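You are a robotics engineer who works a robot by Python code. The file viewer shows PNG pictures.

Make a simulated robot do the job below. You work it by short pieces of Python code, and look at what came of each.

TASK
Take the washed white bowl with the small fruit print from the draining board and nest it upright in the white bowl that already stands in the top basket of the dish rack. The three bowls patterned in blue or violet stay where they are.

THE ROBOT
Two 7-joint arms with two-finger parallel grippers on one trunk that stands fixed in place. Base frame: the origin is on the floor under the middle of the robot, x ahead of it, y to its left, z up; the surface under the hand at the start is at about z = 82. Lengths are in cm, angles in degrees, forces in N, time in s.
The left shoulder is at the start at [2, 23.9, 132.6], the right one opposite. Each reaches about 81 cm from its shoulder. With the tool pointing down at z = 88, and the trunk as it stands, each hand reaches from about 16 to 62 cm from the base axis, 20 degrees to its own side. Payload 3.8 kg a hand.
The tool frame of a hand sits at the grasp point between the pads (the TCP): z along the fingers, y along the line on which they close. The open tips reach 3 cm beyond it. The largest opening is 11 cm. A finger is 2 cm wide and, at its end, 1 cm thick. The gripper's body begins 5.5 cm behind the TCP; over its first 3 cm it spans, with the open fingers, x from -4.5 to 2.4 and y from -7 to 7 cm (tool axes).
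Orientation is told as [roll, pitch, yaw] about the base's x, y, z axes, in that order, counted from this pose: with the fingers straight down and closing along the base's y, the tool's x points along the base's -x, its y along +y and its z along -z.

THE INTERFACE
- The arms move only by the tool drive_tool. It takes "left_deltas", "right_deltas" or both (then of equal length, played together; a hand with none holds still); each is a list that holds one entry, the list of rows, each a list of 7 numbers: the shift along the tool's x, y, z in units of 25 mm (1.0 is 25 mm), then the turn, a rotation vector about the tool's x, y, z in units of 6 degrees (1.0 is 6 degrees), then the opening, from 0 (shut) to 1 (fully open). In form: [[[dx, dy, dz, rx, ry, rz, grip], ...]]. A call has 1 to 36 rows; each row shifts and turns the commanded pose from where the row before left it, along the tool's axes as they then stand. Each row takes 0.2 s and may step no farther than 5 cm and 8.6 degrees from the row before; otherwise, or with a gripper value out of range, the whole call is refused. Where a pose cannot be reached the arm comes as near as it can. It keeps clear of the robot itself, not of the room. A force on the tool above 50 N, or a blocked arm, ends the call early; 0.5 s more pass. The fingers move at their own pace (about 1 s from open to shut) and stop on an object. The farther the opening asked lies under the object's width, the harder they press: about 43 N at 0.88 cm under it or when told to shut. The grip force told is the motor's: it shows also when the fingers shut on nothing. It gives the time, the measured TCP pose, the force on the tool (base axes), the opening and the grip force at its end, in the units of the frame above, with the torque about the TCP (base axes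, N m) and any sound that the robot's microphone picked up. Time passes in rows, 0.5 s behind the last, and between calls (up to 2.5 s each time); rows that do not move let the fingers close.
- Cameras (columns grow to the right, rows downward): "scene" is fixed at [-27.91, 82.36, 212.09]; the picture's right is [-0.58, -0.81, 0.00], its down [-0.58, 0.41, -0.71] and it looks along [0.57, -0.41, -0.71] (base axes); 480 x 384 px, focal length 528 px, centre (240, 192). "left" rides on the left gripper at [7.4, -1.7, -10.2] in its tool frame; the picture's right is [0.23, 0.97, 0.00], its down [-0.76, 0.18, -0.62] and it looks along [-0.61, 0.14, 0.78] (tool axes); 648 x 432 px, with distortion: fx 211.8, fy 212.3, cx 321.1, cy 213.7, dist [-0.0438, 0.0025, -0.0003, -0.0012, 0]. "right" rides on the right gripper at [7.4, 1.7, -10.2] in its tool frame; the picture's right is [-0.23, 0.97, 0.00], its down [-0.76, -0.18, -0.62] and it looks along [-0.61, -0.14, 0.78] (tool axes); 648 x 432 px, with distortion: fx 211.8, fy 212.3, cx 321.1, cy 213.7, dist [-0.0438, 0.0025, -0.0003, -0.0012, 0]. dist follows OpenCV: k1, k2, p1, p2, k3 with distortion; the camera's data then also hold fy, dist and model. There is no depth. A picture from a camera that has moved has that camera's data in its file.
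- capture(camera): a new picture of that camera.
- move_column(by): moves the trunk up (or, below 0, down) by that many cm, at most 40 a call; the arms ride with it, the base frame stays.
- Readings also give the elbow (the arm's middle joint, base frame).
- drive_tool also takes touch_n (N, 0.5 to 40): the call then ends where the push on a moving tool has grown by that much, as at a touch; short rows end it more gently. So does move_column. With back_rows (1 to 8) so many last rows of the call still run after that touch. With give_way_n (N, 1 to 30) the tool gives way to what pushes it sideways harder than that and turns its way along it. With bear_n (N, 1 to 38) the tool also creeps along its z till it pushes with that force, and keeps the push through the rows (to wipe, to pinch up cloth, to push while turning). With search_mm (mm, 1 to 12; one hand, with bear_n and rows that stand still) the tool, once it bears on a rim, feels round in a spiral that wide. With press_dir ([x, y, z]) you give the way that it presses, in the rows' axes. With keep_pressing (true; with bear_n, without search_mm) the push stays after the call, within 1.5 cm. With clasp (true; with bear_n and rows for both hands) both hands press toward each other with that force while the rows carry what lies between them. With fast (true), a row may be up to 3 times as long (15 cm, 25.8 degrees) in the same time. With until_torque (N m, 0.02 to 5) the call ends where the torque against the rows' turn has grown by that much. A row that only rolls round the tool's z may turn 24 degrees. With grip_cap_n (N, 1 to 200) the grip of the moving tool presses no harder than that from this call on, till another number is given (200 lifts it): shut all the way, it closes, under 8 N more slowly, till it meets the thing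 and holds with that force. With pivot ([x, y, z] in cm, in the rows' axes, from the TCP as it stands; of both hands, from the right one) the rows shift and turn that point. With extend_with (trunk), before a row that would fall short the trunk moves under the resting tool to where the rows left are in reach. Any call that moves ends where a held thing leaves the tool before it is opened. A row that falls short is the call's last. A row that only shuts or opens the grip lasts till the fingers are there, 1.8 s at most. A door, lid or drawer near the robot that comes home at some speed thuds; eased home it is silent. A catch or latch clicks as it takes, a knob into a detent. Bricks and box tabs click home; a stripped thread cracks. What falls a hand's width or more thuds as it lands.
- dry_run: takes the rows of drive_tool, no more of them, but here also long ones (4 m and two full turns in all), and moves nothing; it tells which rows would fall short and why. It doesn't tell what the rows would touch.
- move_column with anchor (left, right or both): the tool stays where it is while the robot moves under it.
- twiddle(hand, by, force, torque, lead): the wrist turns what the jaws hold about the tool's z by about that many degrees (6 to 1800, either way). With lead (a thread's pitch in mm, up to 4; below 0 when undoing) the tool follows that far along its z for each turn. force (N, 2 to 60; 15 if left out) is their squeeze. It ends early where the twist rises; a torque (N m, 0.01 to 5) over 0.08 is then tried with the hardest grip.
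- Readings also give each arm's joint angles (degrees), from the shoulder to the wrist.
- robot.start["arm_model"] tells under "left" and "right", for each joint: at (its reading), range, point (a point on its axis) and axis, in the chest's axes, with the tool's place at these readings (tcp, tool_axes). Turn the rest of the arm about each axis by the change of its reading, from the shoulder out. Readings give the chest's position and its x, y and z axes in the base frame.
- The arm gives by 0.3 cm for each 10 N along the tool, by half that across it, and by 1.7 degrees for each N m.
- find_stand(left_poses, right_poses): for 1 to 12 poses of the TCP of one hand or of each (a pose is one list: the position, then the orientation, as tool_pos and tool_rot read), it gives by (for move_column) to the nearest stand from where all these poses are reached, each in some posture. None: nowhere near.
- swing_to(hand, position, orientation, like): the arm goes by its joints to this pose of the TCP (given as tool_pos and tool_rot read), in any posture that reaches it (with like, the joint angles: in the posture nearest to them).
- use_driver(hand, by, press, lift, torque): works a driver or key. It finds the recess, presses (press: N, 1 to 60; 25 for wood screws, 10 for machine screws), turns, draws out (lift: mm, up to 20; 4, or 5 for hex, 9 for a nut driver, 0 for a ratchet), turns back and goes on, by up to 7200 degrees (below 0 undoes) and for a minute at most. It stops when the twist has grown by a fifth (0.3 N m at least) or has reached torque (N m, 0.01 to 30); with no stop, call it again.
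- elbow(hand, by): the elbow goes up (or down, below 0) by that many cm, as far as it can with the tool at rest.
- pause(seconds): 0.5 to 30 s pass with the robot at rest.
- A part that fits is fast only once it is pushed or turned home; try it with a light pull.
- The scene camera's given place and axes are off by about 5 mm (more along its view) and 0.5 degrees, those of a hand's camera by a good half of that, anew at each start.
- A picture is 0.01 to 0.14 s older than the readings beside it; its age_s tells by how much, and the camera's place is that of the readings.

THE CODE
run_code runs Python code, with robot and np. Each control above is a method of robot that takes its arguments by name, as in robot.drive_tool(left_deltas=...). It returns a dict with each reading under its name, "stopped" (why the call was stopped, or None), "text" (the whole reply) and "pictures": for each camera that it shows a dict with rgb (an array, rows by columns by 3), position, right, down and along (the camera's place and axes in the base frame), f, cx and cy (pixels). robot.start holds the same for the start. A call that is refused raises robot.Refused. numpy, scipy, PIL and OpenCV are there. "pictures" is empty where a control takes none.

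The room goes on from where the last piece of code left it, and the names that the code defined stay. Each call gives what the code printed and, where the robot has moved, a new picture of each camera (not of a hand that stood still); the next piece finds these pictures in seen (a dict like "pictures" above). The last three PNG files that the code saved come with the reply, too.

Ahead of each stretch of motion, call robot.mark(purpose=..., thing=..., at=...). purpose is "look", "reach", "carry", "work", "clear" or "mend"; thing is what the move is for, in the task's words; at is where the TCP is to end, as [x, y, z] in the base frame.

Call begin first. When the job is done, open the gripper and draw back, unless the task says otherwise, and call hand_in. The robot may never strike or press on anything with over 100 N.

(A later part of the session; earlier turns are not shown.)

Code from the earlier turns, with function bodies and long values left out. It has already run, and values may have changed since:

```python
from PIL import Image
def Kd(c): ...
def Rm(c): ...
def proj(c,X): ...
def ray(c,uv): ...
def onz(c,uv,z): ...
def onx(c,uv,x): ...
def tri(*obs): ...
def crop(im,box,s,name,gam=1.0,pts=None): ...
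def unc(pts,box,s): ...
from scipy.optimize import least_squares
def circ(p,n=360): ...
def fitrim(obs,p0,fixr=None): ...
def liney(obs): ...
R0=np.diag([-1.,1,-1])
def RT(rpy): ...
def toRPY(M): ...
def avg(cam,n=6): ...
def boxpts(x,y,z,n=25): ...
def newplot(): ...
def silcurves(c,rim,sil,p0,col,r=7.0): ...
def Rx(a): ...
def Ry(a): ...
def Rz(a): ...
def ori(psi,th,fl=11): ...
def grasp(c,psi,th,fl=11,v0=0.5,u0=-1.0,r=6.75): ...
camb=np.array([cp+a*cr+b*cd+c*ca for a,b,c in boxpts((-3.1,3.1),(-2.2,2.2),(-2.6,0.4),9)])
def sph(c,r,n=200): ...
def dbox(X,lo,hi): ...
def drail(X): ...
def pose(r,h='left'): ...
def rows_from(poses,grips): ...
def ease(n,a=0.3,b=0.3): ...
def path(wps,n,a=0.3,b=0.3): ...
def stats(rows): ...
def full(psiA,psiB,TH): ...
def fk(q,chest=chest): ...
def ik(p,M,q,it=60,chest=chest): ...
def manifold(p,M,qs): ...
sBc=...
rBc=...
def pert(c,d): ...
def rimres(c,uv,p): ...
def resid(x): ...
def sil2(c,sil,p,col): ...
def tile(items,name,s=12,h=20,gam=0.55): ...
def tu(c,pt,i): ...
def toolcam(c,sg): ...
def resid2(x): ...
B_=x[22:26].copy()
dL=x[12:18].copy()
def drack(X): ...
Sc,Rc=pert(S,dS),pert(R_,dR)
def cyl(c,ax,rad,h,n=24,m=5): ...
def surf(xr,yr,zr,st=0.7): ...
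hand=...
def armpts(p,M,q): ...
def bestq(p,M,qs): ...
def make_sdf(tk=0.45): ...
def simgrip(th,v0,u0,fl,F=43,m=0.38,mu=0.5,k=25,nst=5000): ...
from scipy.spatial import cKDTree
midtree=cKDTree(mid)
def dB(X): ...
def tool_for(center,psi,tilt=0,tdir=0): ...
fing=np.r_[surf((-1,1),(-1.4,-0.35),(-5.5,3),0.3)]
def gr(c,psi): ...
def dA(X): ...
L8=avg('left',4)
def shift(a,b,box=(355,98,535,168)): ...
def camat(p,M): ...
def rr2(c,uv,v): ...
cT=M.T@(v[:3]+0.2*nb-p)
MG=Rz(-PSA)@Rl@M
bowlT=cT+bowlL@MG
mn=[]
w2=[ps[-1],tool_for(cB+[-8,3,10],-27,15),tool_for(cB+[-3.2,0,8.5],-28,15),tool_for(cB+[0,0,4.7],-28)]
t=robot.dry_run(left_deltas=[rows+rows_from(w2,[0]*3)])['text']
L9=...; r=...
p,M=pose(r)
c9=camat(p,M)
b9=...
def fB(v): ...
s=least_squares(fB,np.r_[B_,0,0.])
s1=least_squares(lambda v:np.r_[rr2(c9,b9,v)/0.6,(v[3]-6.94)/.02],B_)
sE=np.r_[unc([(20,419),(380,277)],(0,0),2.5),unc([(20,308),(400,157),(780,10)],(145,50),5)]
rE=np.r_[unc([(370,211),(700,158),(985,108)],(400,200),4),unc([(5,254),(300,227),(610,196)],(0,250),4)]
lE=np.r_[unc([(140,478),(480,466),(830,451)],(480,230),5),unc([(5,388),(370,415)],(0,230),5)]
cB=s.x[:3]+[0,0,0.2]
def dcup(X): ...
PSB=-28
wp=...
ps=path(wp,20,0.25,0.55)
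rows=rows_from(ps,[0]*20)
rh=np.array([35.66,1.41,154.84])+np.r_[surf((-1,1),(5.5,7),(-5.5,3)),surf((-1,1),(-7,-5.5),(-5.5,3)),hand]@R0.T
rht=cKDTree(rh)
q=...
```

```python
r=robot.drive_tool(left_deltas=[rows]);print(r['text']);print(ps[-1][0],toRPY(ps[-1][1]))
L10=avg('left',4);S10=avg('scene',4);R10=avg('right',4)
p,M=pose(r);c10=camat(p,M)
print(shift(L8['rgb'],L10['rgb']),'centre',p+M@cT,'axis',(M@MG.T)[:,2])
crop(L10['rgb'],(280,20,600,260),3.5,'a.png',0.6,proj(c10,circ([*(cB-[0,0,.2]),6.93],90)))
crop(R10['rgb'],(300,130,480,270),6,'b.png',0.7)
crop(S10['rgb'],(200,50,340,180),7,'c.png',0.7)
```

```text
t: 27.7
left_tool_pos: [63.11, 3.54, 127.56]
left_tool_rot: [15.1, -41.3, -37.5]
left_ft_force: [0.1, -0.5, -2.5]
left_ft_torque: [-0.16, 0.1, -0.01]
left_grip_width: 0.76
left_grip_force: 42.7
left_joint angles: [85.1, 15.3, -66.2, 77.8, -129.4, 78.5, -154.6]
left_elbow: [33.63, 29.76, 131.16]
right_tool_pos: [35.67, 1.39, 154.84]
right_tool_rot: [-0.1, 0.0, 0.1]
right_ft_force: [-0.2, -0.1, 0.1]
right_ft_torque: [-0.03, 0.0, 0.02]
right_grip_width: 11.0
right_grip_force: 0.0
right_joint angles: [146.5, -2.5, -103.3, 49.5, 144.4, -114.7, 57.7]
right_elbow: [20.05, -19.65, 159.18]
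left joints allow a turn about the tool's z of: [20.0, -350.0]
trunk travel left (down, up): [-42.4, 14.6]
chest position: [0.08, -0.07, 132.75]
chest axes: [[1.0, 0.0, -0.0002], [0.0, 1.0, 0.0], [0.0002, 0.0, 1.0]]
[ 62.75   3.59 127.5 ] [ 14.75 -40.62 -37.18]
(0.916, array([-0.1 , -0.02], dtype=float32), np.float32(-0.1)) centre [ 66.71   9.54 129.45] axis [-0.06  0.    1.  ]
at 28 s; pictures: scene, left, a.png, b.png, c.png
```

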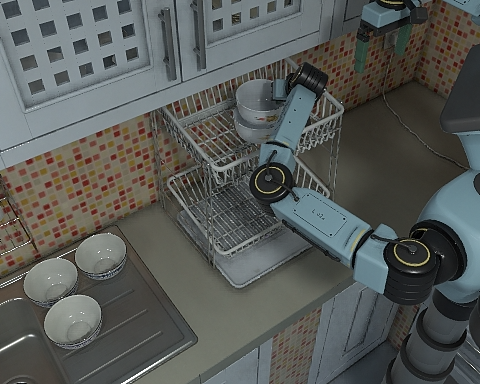

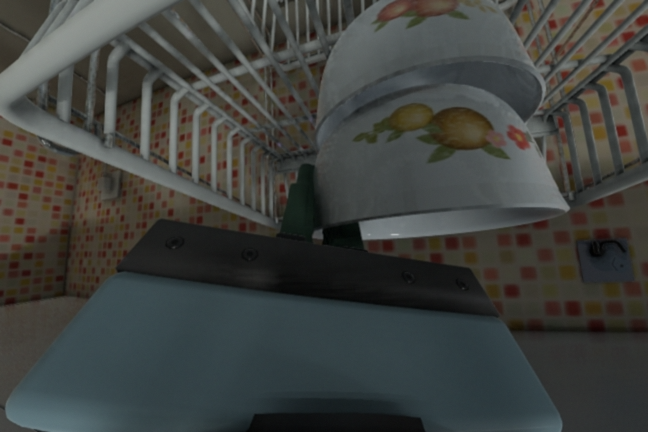

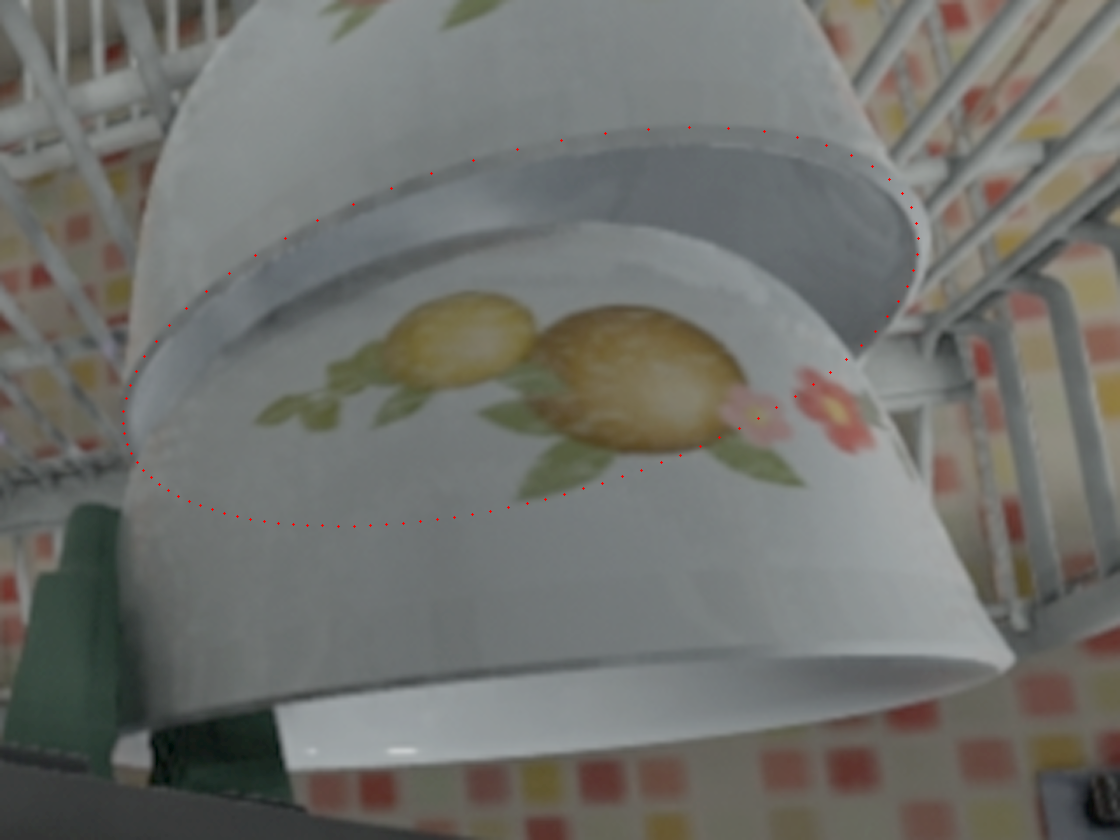

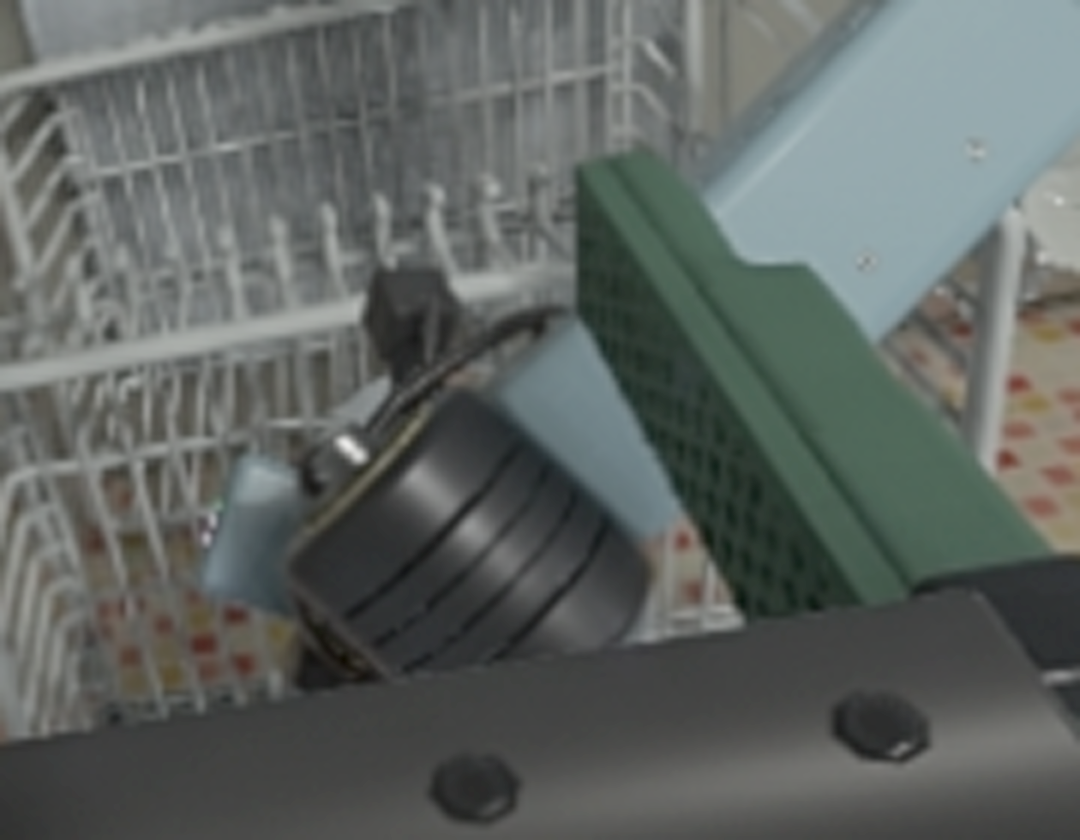

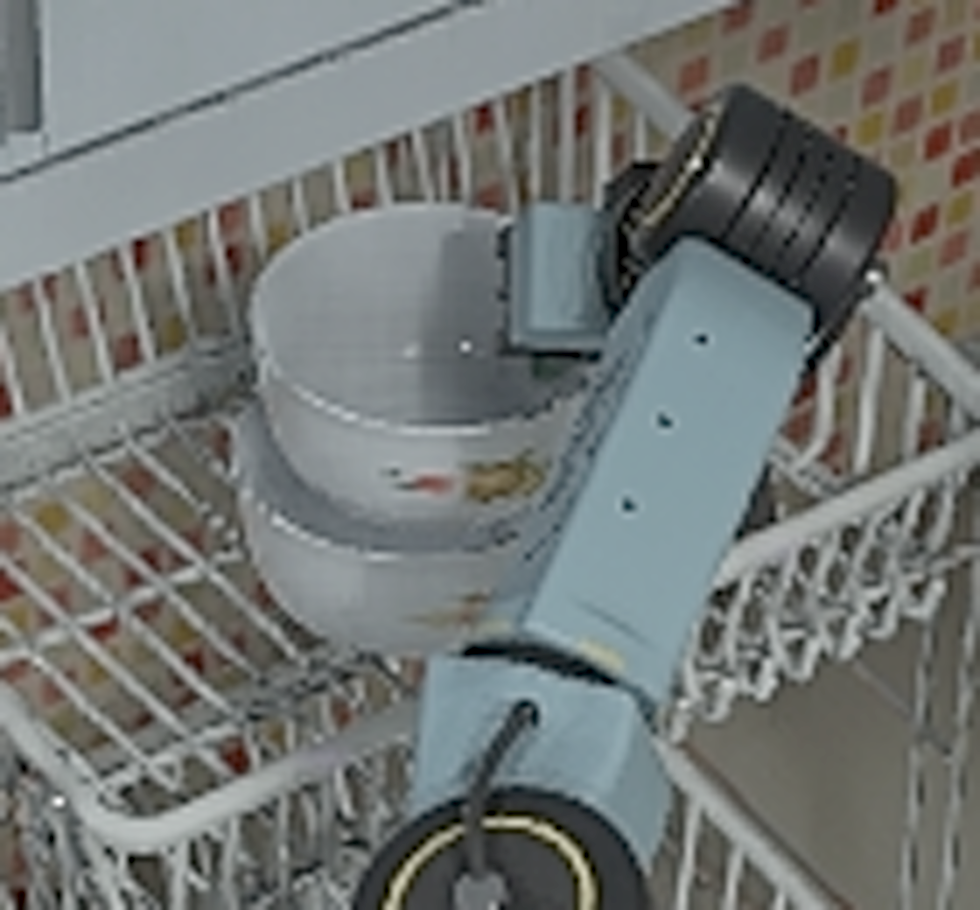

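```python
b10=unc([(125,420),(145,362),(205,295),(290,243),(390,196),(480,166),(570,146),(690,134),(790,140),(865,163),(910,200),(923,245),(912,290),(885,330)],(280,20),3.5)
s=least_squares(lambda v:np.r_[rr2(c10,b10,v)/0.7,(v[3]-6.94)/.02,v[4:]/0.01],np.r_[cB-[0,0,.2],6.94,0,0]);print(s.x,s.fun.round(1))
cB2=s.x[:3]+[0,0,0.2]
if np.linalg.norm(cB2-cB)<0.7:
    wp=[(p,M),tool_for(cB2+[0,0,5.3],PSB,0.5),tool_for(cB2+[0,0,4.6],PSB,0),tool_for(cB2+[0,0,3.7],PSB,0)]
    ps=path(wp,12,0.15,0.3)
    rows=rows_from(ps,[0]*12);print(stats(rows))
    q=np.array(r['left_joint angles'])
    for p_,M_ in ps[::2]:
        q,e=ik(p_,M_,q)
        print(p_.round(2),'cup %.1f B %.2f fingB %.2f'%(dcup(armpts(p_,M_,q)),dB(p_+bowlT@M_.T),dB(p_+fing@M_.T)))
    r=robot.drive_tool(left_deltas=[rows],touch_n=2.5);print(r['text'])
    L11=avg('left',4);S11=avg('scene',4)
    p,M=pose(r);c11=camat(p,M)
    print(shift(L8['rgb'],L11['rgb']),'centre',p+M@cT-cB2,'axis',(M@MG.T)[:,2])
    crop(L11['rgb'],(280,20,600,260),3.5,'a.png',0.6,proj(c11,circ([*(cB2-[0,0,.2]),6.93],90)))
    crop(S11['rgb'],(200,50,340,180),7,'b.png',0.7)
```

```text
[ 66.65   9.63 122.86   6.94  -0.     0.  ] [ 0.3 -0.1 -1.1  0.4  0.2  0.2  0.3  0.3 -0.2 -0.4 -0.2  0.5  0.1 -0.2  0.  -0.3  0.1]
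(12, np.float64(0.29), np.float64(0.67))
[ 63.11   3.54 127.56] cup 2.7 B 1.00 fingB 1.64
[ 63.06   3.57 127.3 ] cup 2.5 B 0.84 fingB 1.36
[ 63.     3.62 126.88] cup 2.3 B 0.69 fingB 0.93
[ 62.97   3.63 126.38] cup 2.3 B 0.48 fingB 0.44
[ 62.96   3.63 125.81] cup 2.3 B 0.29 fingB -0.12
[ 62.96   3.63 125.28] cup 2.6 B 0.13 fingB -0.20
[ 62.96   3.63 125.05] cup 2.7 B 0.09 fingB -0.18
t: 30.4
left_tool_pos: [62.71, 3.68, 125.88]
left_tool_rot: [12.7, -38.3, -36.1]
left_ft_force: [0.5, 0.9, -1.5]
left_ft_torque: [-0.13, 0.06, -0.02]
left_grip_width: 0.76
left_grip_force: 43.3
left_joint angles: [84.4, 14.8, -66.6, 76.3, -127.3, 79.2, -155.3]
left_elbow: [33.9, 29.48, 130.71]
right_tool_pos: [35.66, 1.39, 154.84]
right_tool_rot: [-0.1, 0.0, 0.1]
right_ft_force: [-0.4, 0.7, 0.9]
right_ft_torque: [-0.03, -0.03, -0.02]
right_grip_width: 11.0
right_grip_force: 0.1
right_joint angles: [146.5, -2.5, -103.3, 49.5, 144.4, -114.7, 57.7]
right_elbow: [20.05, -19.65, 159.18]
left joints allow a turn about the tool's z of: [20.0, -350.0]
trunk travel left (down, up): [-42.4, 14.6]
chest position: [0.06, -0.07, 132.75]
chest axes: [[1.0, 0.0, -0.0001], [0.0, 1.0, 0.0], [0.0001, 0.0, 1.0]]
stopped in row 11 (left hand): the force on the tool changed by as much as was asked; the commanded pose now lies on the row's line, as far along as the tool got
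(0.861, array([-0.07,  0.49], dtype=float32), np.float32(-0.19)) centre [-0.22  0.03  4.52] axis [ 0.01 -0.    1.  ]
at 30 s; pictures: scene, left, a.png, b.png
```

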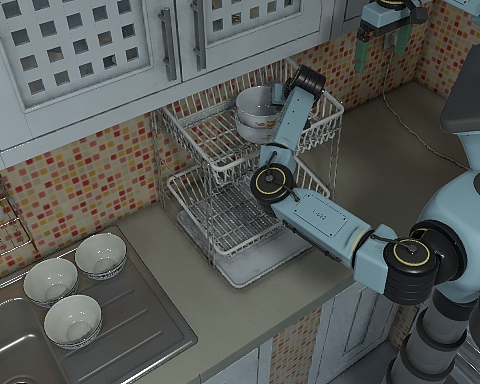

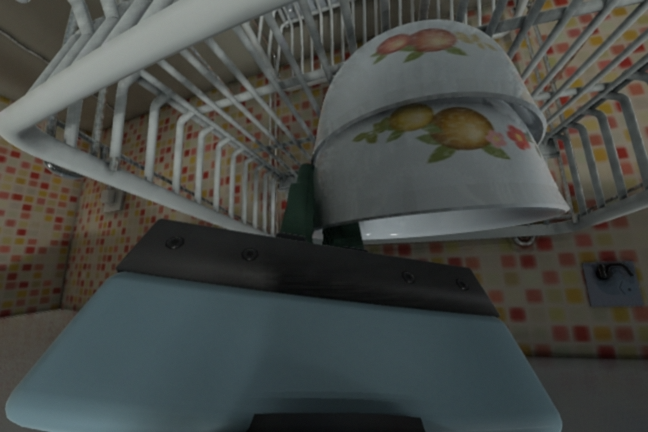

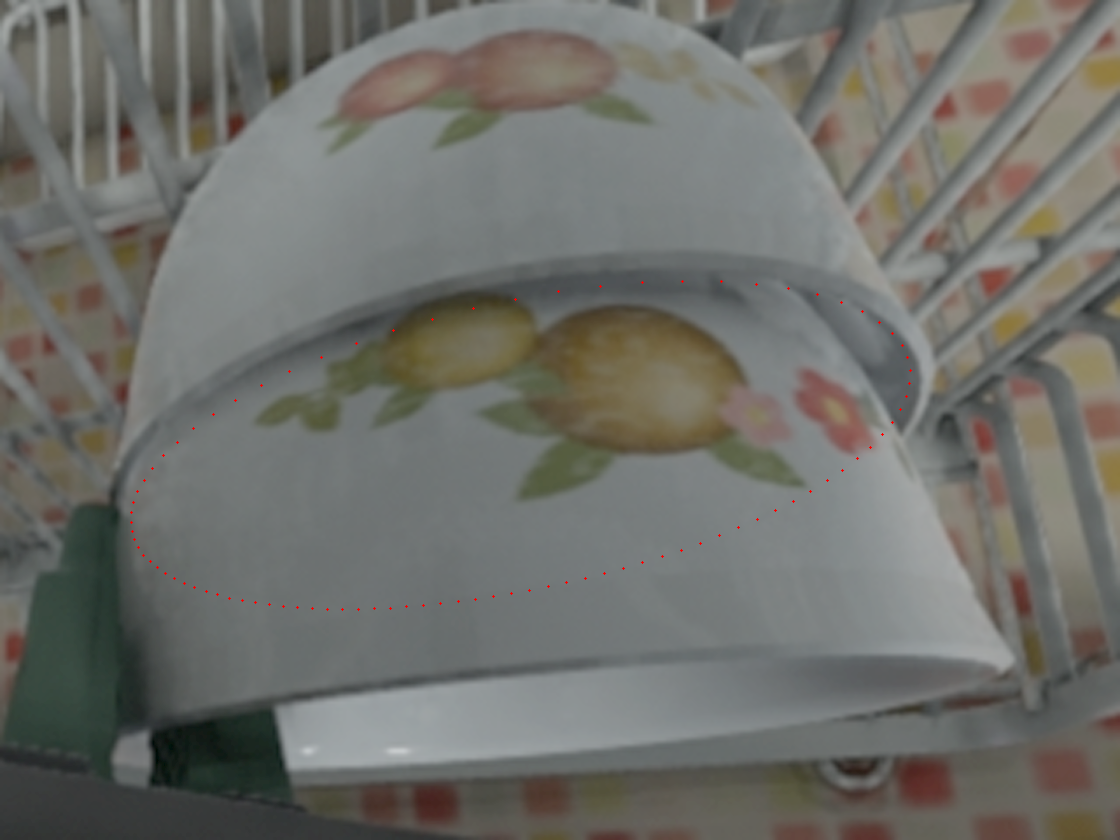

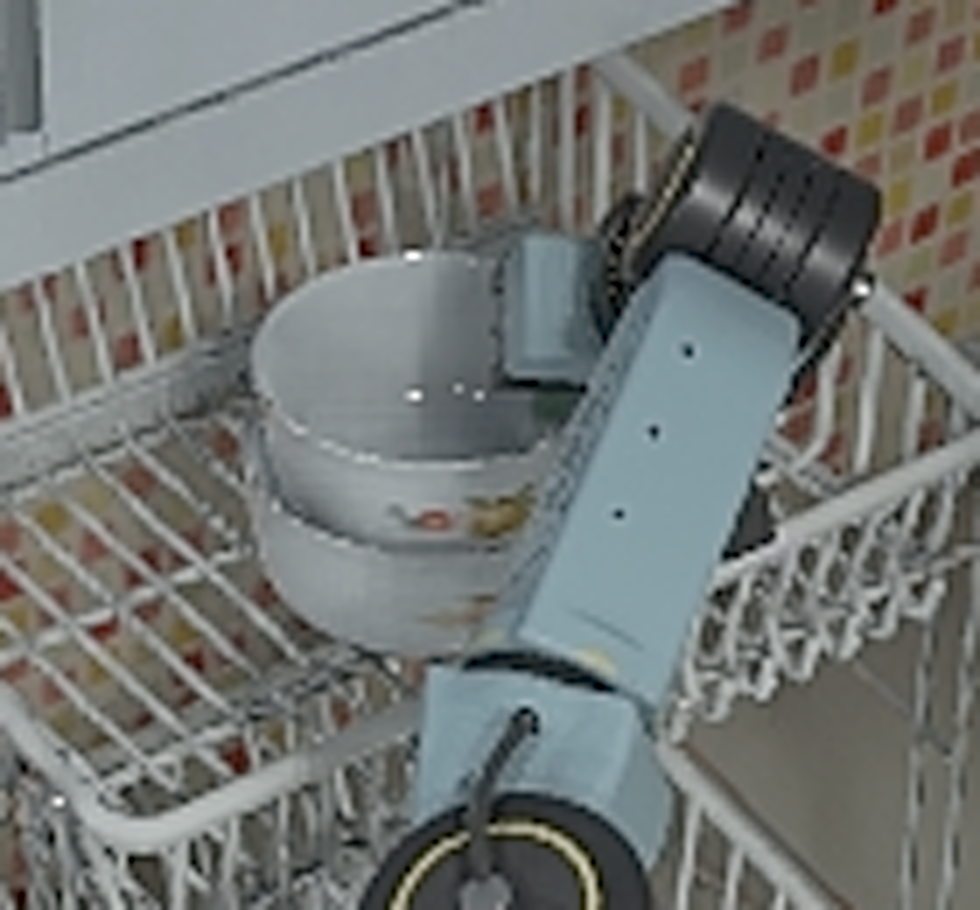

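```python
p,M=pose(r)
rows=rows_from([(p,M),(p+[0.1,0,0.25],M),(p+[0.1,0,0.25],M),(p+[0.1,0,0.25],M),(p+[0.1,0,0.25],M)],[0,0.10,0.17,0.23])
robot.mark(purpose='clear',thing='white bowl with the fruit print',at=[float(v) for v in (p+[0.1,0,0.25]).round(1)])
r=robot.drive_tool(left_deltas=[rows]);print(r['text'])
L12=avg('left',4);S12=avg('scene',4)
p,M=pose(r);c12=camat(p,M)
crop(L12['rgb'],(280,0,600,250),3.5,'a.png',0.6,proj(c12,circ([*(cB2-[0,0,.2]),6.93],90)))
crop(S12['rgb'],(200,50,340,180),7,'b.png',0.7)
```

```text
t: 31.4
left_tool_pos: [63.0, 3.53, 126.01]
left_tool_rot: [12.5, -38.3, -36.0]
left_ft_force: [0.1, -0.7, 0.2]
left_mean force: [0.2, -0.02, -0.22]
left_ft_torque: [-0.02, 0.0, 0.0]
left_grip_width: 2.59
left_grip_force: 0.0
left_joint angles: [84.6, 14.6, -66.5, 75.8, -127.0, 79.1, -155.6]
left_elbow: [33.75, 29.43, 130.88]
right_tool_pos: [35.63, 1.38, 154.85]
right_tool_rot: [-0.1, 0.0, 0.1]
right_ft_force: [0.0, 0.4, -1.0]
right_mean force: [-0.14, -0.08, -0.24]
right_ft_torque: [-0.04, -0.02, 0.01]
right_grip_width: 11.0
right_grip_force: 0.1
right_joint angles: [146.5, -2.5, -103.3, 49.5, 144.4, -114.7, 57.7]
right_elbow: [20.05, -19.65, 159.18]
left joints allow a turn about the tool's z of: [20.0, -350.0]
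trunk travel left (down, up): [-42.4, 14.6]
chest position: [0.04, -0.08, 132.75]
chest axes: [[1.0, 0.0, 0.0001], [0.0, 1.0, 0.0001], [-0.0001, -0.0001, 1.0]]
at 31 s; pictures: scene, left, a.png, b.png
```

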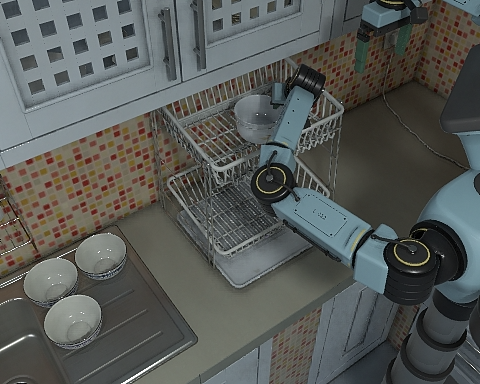

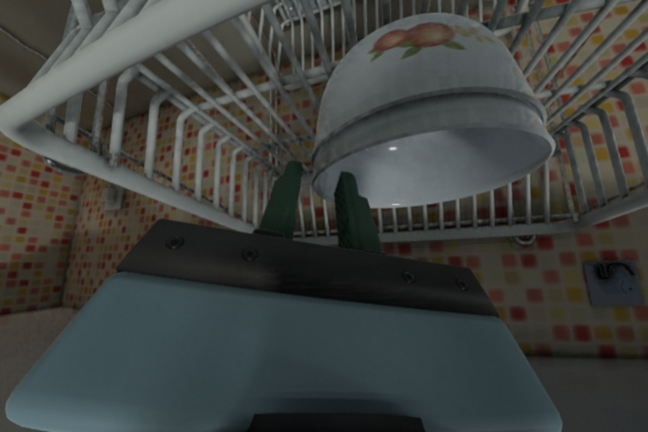

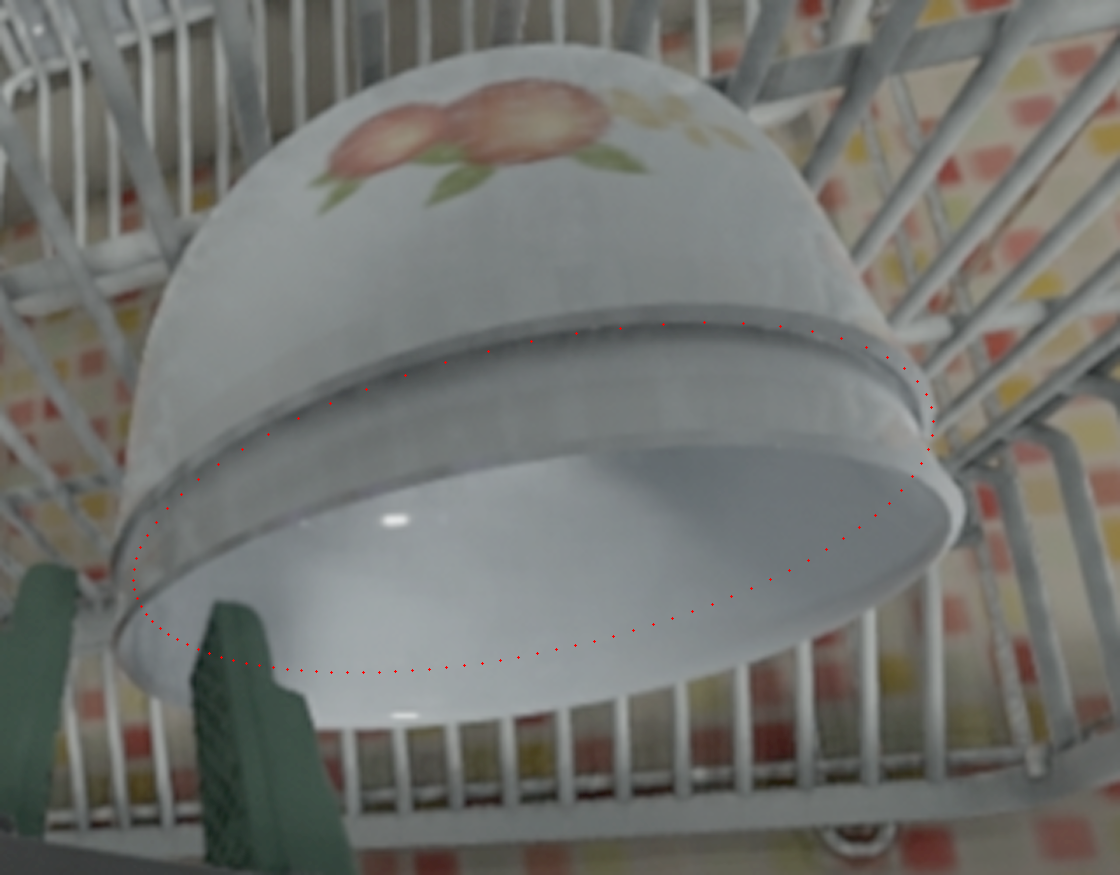

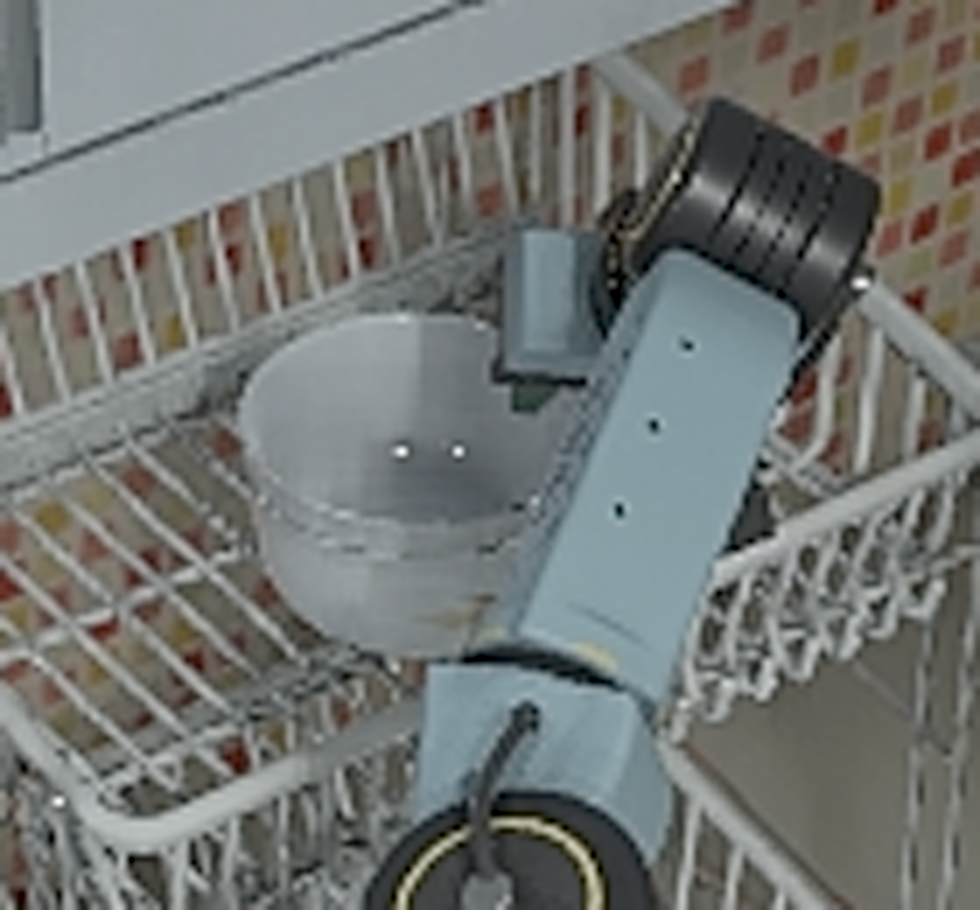

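```python
a12=unc([(116,645),(150,598),(230,545),(330,505),(450,470),(580,447),(720,438),(830,445),(910,466),(952,500),(945,545),(880,595),(780,640),(660,678),(530,704),(405,715),(320,717),(160,693)],(280,0),3.5)
b12=unc([(113,575),(135,515),(200,455),(300,398),(420,352),(560,320),(700,310),(810,322),(885,352),(925,400)],(280,0),3.5)
sa=least_squares(lambda v:np.r_[rr2(c12,a12,v)/0.7,(v[3]-6.95)/.02],[66.4,9.4,124.6,6.95,0,0]);print('A',sa.x,np.degrees(sa.x[4:]),sa.fun.round(1))
sb=least_squares(lambda v:np.r_[rr2(c12,b12,v)/0.7,(v[3]-6.95)/.02,v[4:]/.02],[66.4,9.4,122.8,6.95,0,0]);print('B',sb.x,np.degrees(sb.x[4:]))
cN=sa.x[:3]+[0,0,.2]
def dN(X):
    Y=X-cN;return midtree.query(np.c_[np.hypot(Y[:,0],Y[:,1]),Y[:,2]])[0].min()-0.225
Me=Rz(8)@Ry(-12)@M
wp=[(p,M),(p-M[:,2]*5,Ry(-3)@M),(np.array([54,10.5,132.]),Rz(3)@Ry(-10)@M),(np.array([46,23,132.5]),Me)]
n=15
ps=path(wp,n,0.35,0.35)
gs=np.r_[[0.23]*5,np.linspace(0.3,1,8),1,1]
rows=rows_from(ps,gs);print(stats(rows))
q=np.array(r['left_joint angles']);mn=[]
for (p_,M_),g_ in zip(ps[1:],gs):
    q,e=ik(p_,M_,q);X=armpts(p_,M_,q);h=g_*5.5
    F_=p_+np.r_[surf((-1,1),(h,h+1.4),(-5.5,3),0.4),surf((-1,1),(-h-1.4,-h),(-5.5,3),0.4)]@M_.T
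    mn.append((dcup(X),dN(F_),drail(F_),drail(p_+camb@M_.T),rht.query(X)[0].min()))
print(np.array(mn).round(1))
t=robot.dry_run(left_deltas=[rows])['text'];print(t)
if 'every row' in t and np.min(mn)>0.5 and np.degrees(np.hypot(*sa.x[4:]))<5:
    robot.mark(purpose='clear',thing='white bowl with the fruit print',at=[46,23,132.5])
    r=robot.drive_tool(left_deltas=[rows]);print(r['text'])
    L13=avg('left',4);S13=avg('scene',4);R13=avg('right',4)
    crop(L13['rgb'],(150,40,380,200),5,'a.png',0.7,proj(camat(*pose(r)),circ(sa.x,90)))
    crop(R13['rgb'],(280,130,480,270),5,'b.png',0.7)
    crop(S13['rgb'],(0,50,350,370),3,'c.png',0.7)
```

```text
A [ 66.4    9.38 124.37   6.95  -0.01   0.  ] [-0.83  0.13] [-0.7  1.2  0.2  0.  -0.7 -0.7 -0.1  0.4  0.6 -0.  -0.7  0.4  0.5 -0.3 -0.5  0.4  0.4 -0.1 -0. ]
B [ 66.34   9.34 122.94   6.95   0.01   0.  ] [0.35 0.01]
(15, np.float64(2.7), np.float64(2.35))
[[ 2.3  0.6  5.6  4.9 12.5]
 [ 2.9  0.7  5.7  5.9 11.5]
 [ 3.1  1.4  5.8  7.4 10. ]
 [ 2.9  2.8  5.7  9.2  8.1]
 [ 3.7  3.9  5.7 10.7  6.7]
 [ 4.8  4.8  5.7 12.   6.4]
 [ 6.   5.8  5.8 13.3  6. ]
 [ 7.4  7.1  5.8 14.6  6.6]
 [ 8.8  8.4  6.2 15.9  7.7]
 [10.2  9.8  6.8 17.2  9.2]
 [11.4 11.1  7.6 18.4 10.8]
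 [12.5 12.4  8.4 19.5 12.4]
 [13.3 13.5  9.  20.4 13.6]
 [13.8 14.2  9.5 20.9 14.4]
 [14.  14.5  9.5 21.  14.7]]
every row is in reach
t: 34.7
left_tool_pos: [45.74, 23.04, 132.6]
left_tool_rot: [23.2, -47.7, -35.0]
left_ft_force: [0.4, 0.8, 0.1]
left_ft_torque: [0.01, 0.0, 0.02]
left_grip_width: 10.99
left_grip_force: 0.1
left_joint angles: [82.2, 57.4, -55.4, 131.1, -121.9, 90.7, -139.7]
left_elbow: [21.44, 49.58, 131.83]
right_tool_pos: [35.64, 1.38, 154.85]
right_tool_rot: [-0.1, 0.0, 0.1]
right_ft_force: [0.0, 0.0, -0.4]
right_ft_torque: [0.03, 0.01, -0.01]
right_grip_width: 11.0
right_grip_force: 0.0
right_joint angles: [146.5, -2.7, -103.2, 49.0, 144.4, -115.0, 57.5]
right_elbow: [20.43, -19.68, 158.91]
left joints allow a turn about the tool's z of: [30.0, -330.0]
trunk travel left (down, up): [-42.4, 14.6]
chest position: [0.05, -0.07, 132.66]
chest axes: [[1.0, 0.0, 0.0], [0.0, 1.0, 0.0], [0.0, 0.0, 1.0]]
at 35 s; pictures: scene, left, a.png, b.png, c.png
```

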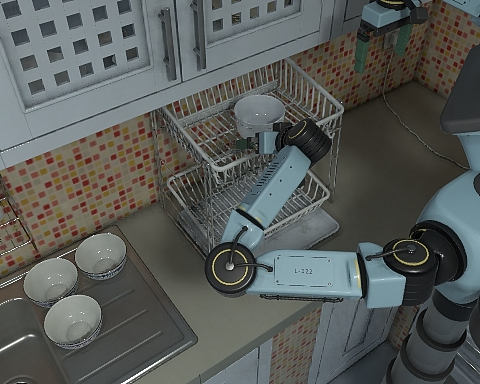

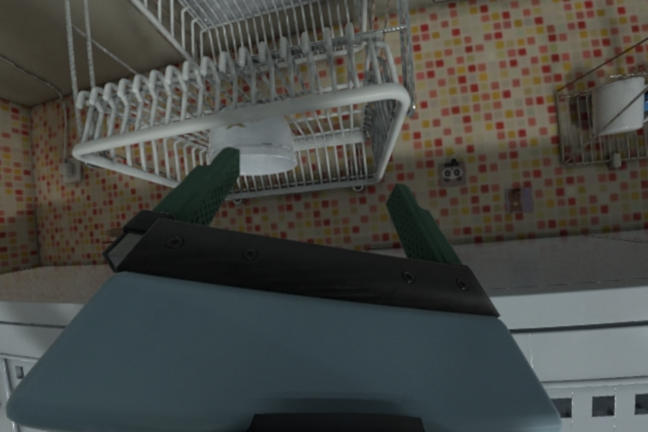

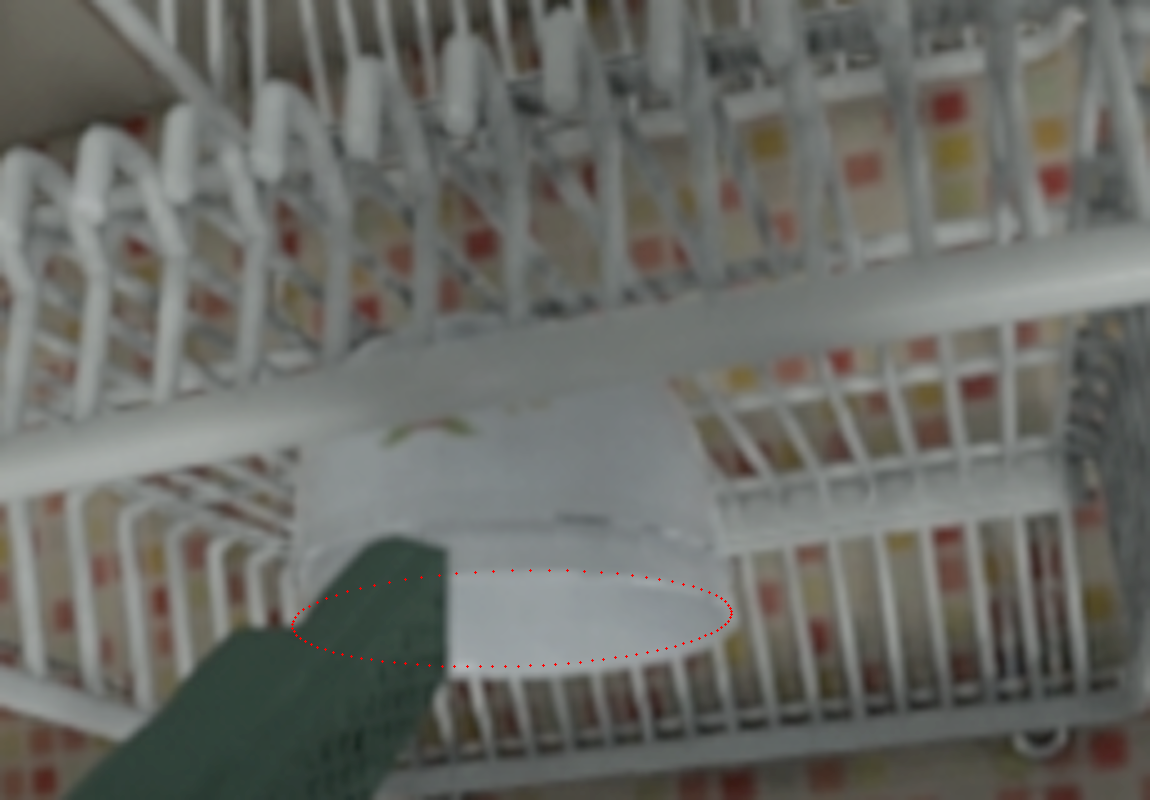

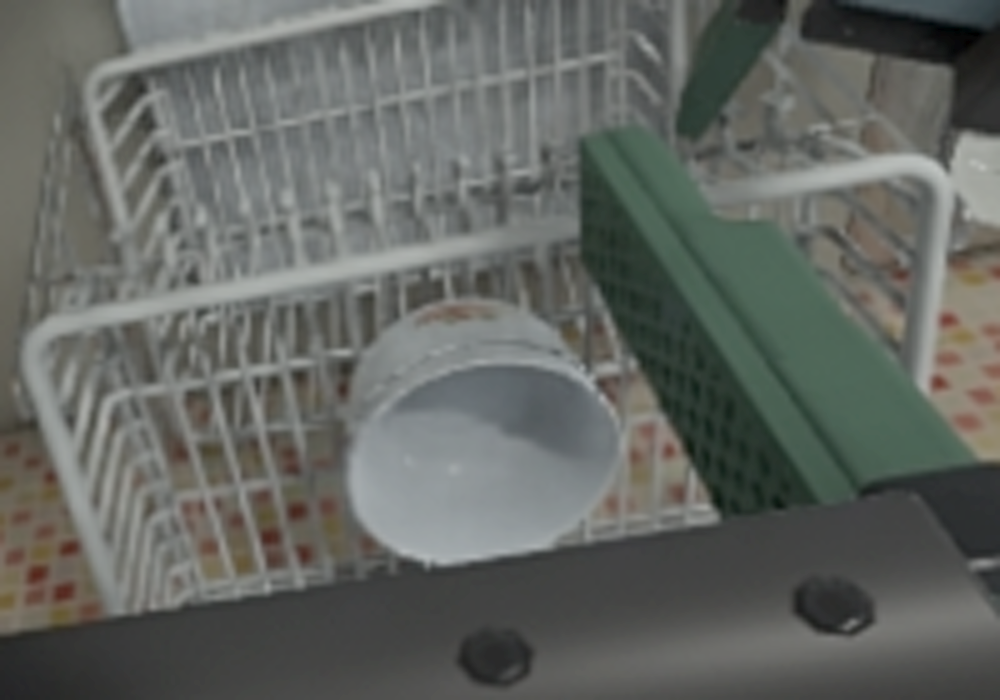

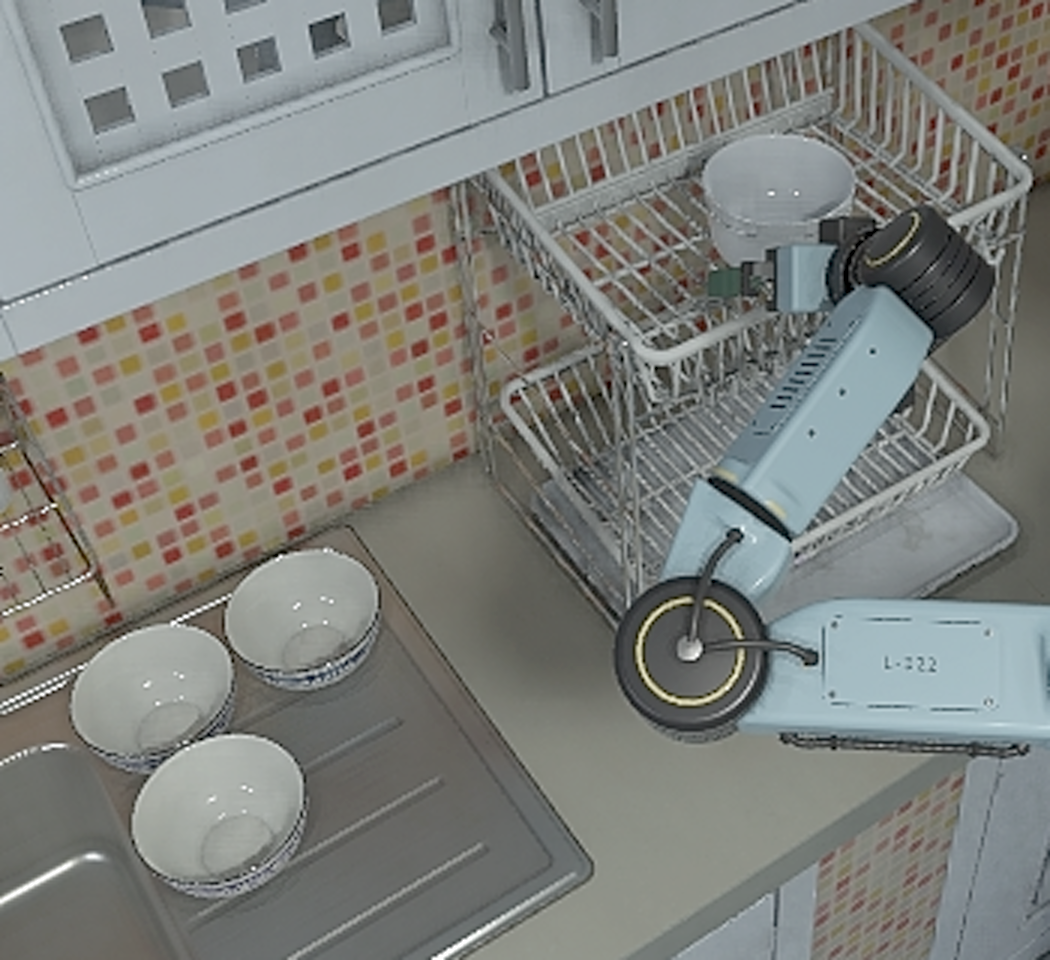

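Request:
hand_in()

```text
Handed in.
```

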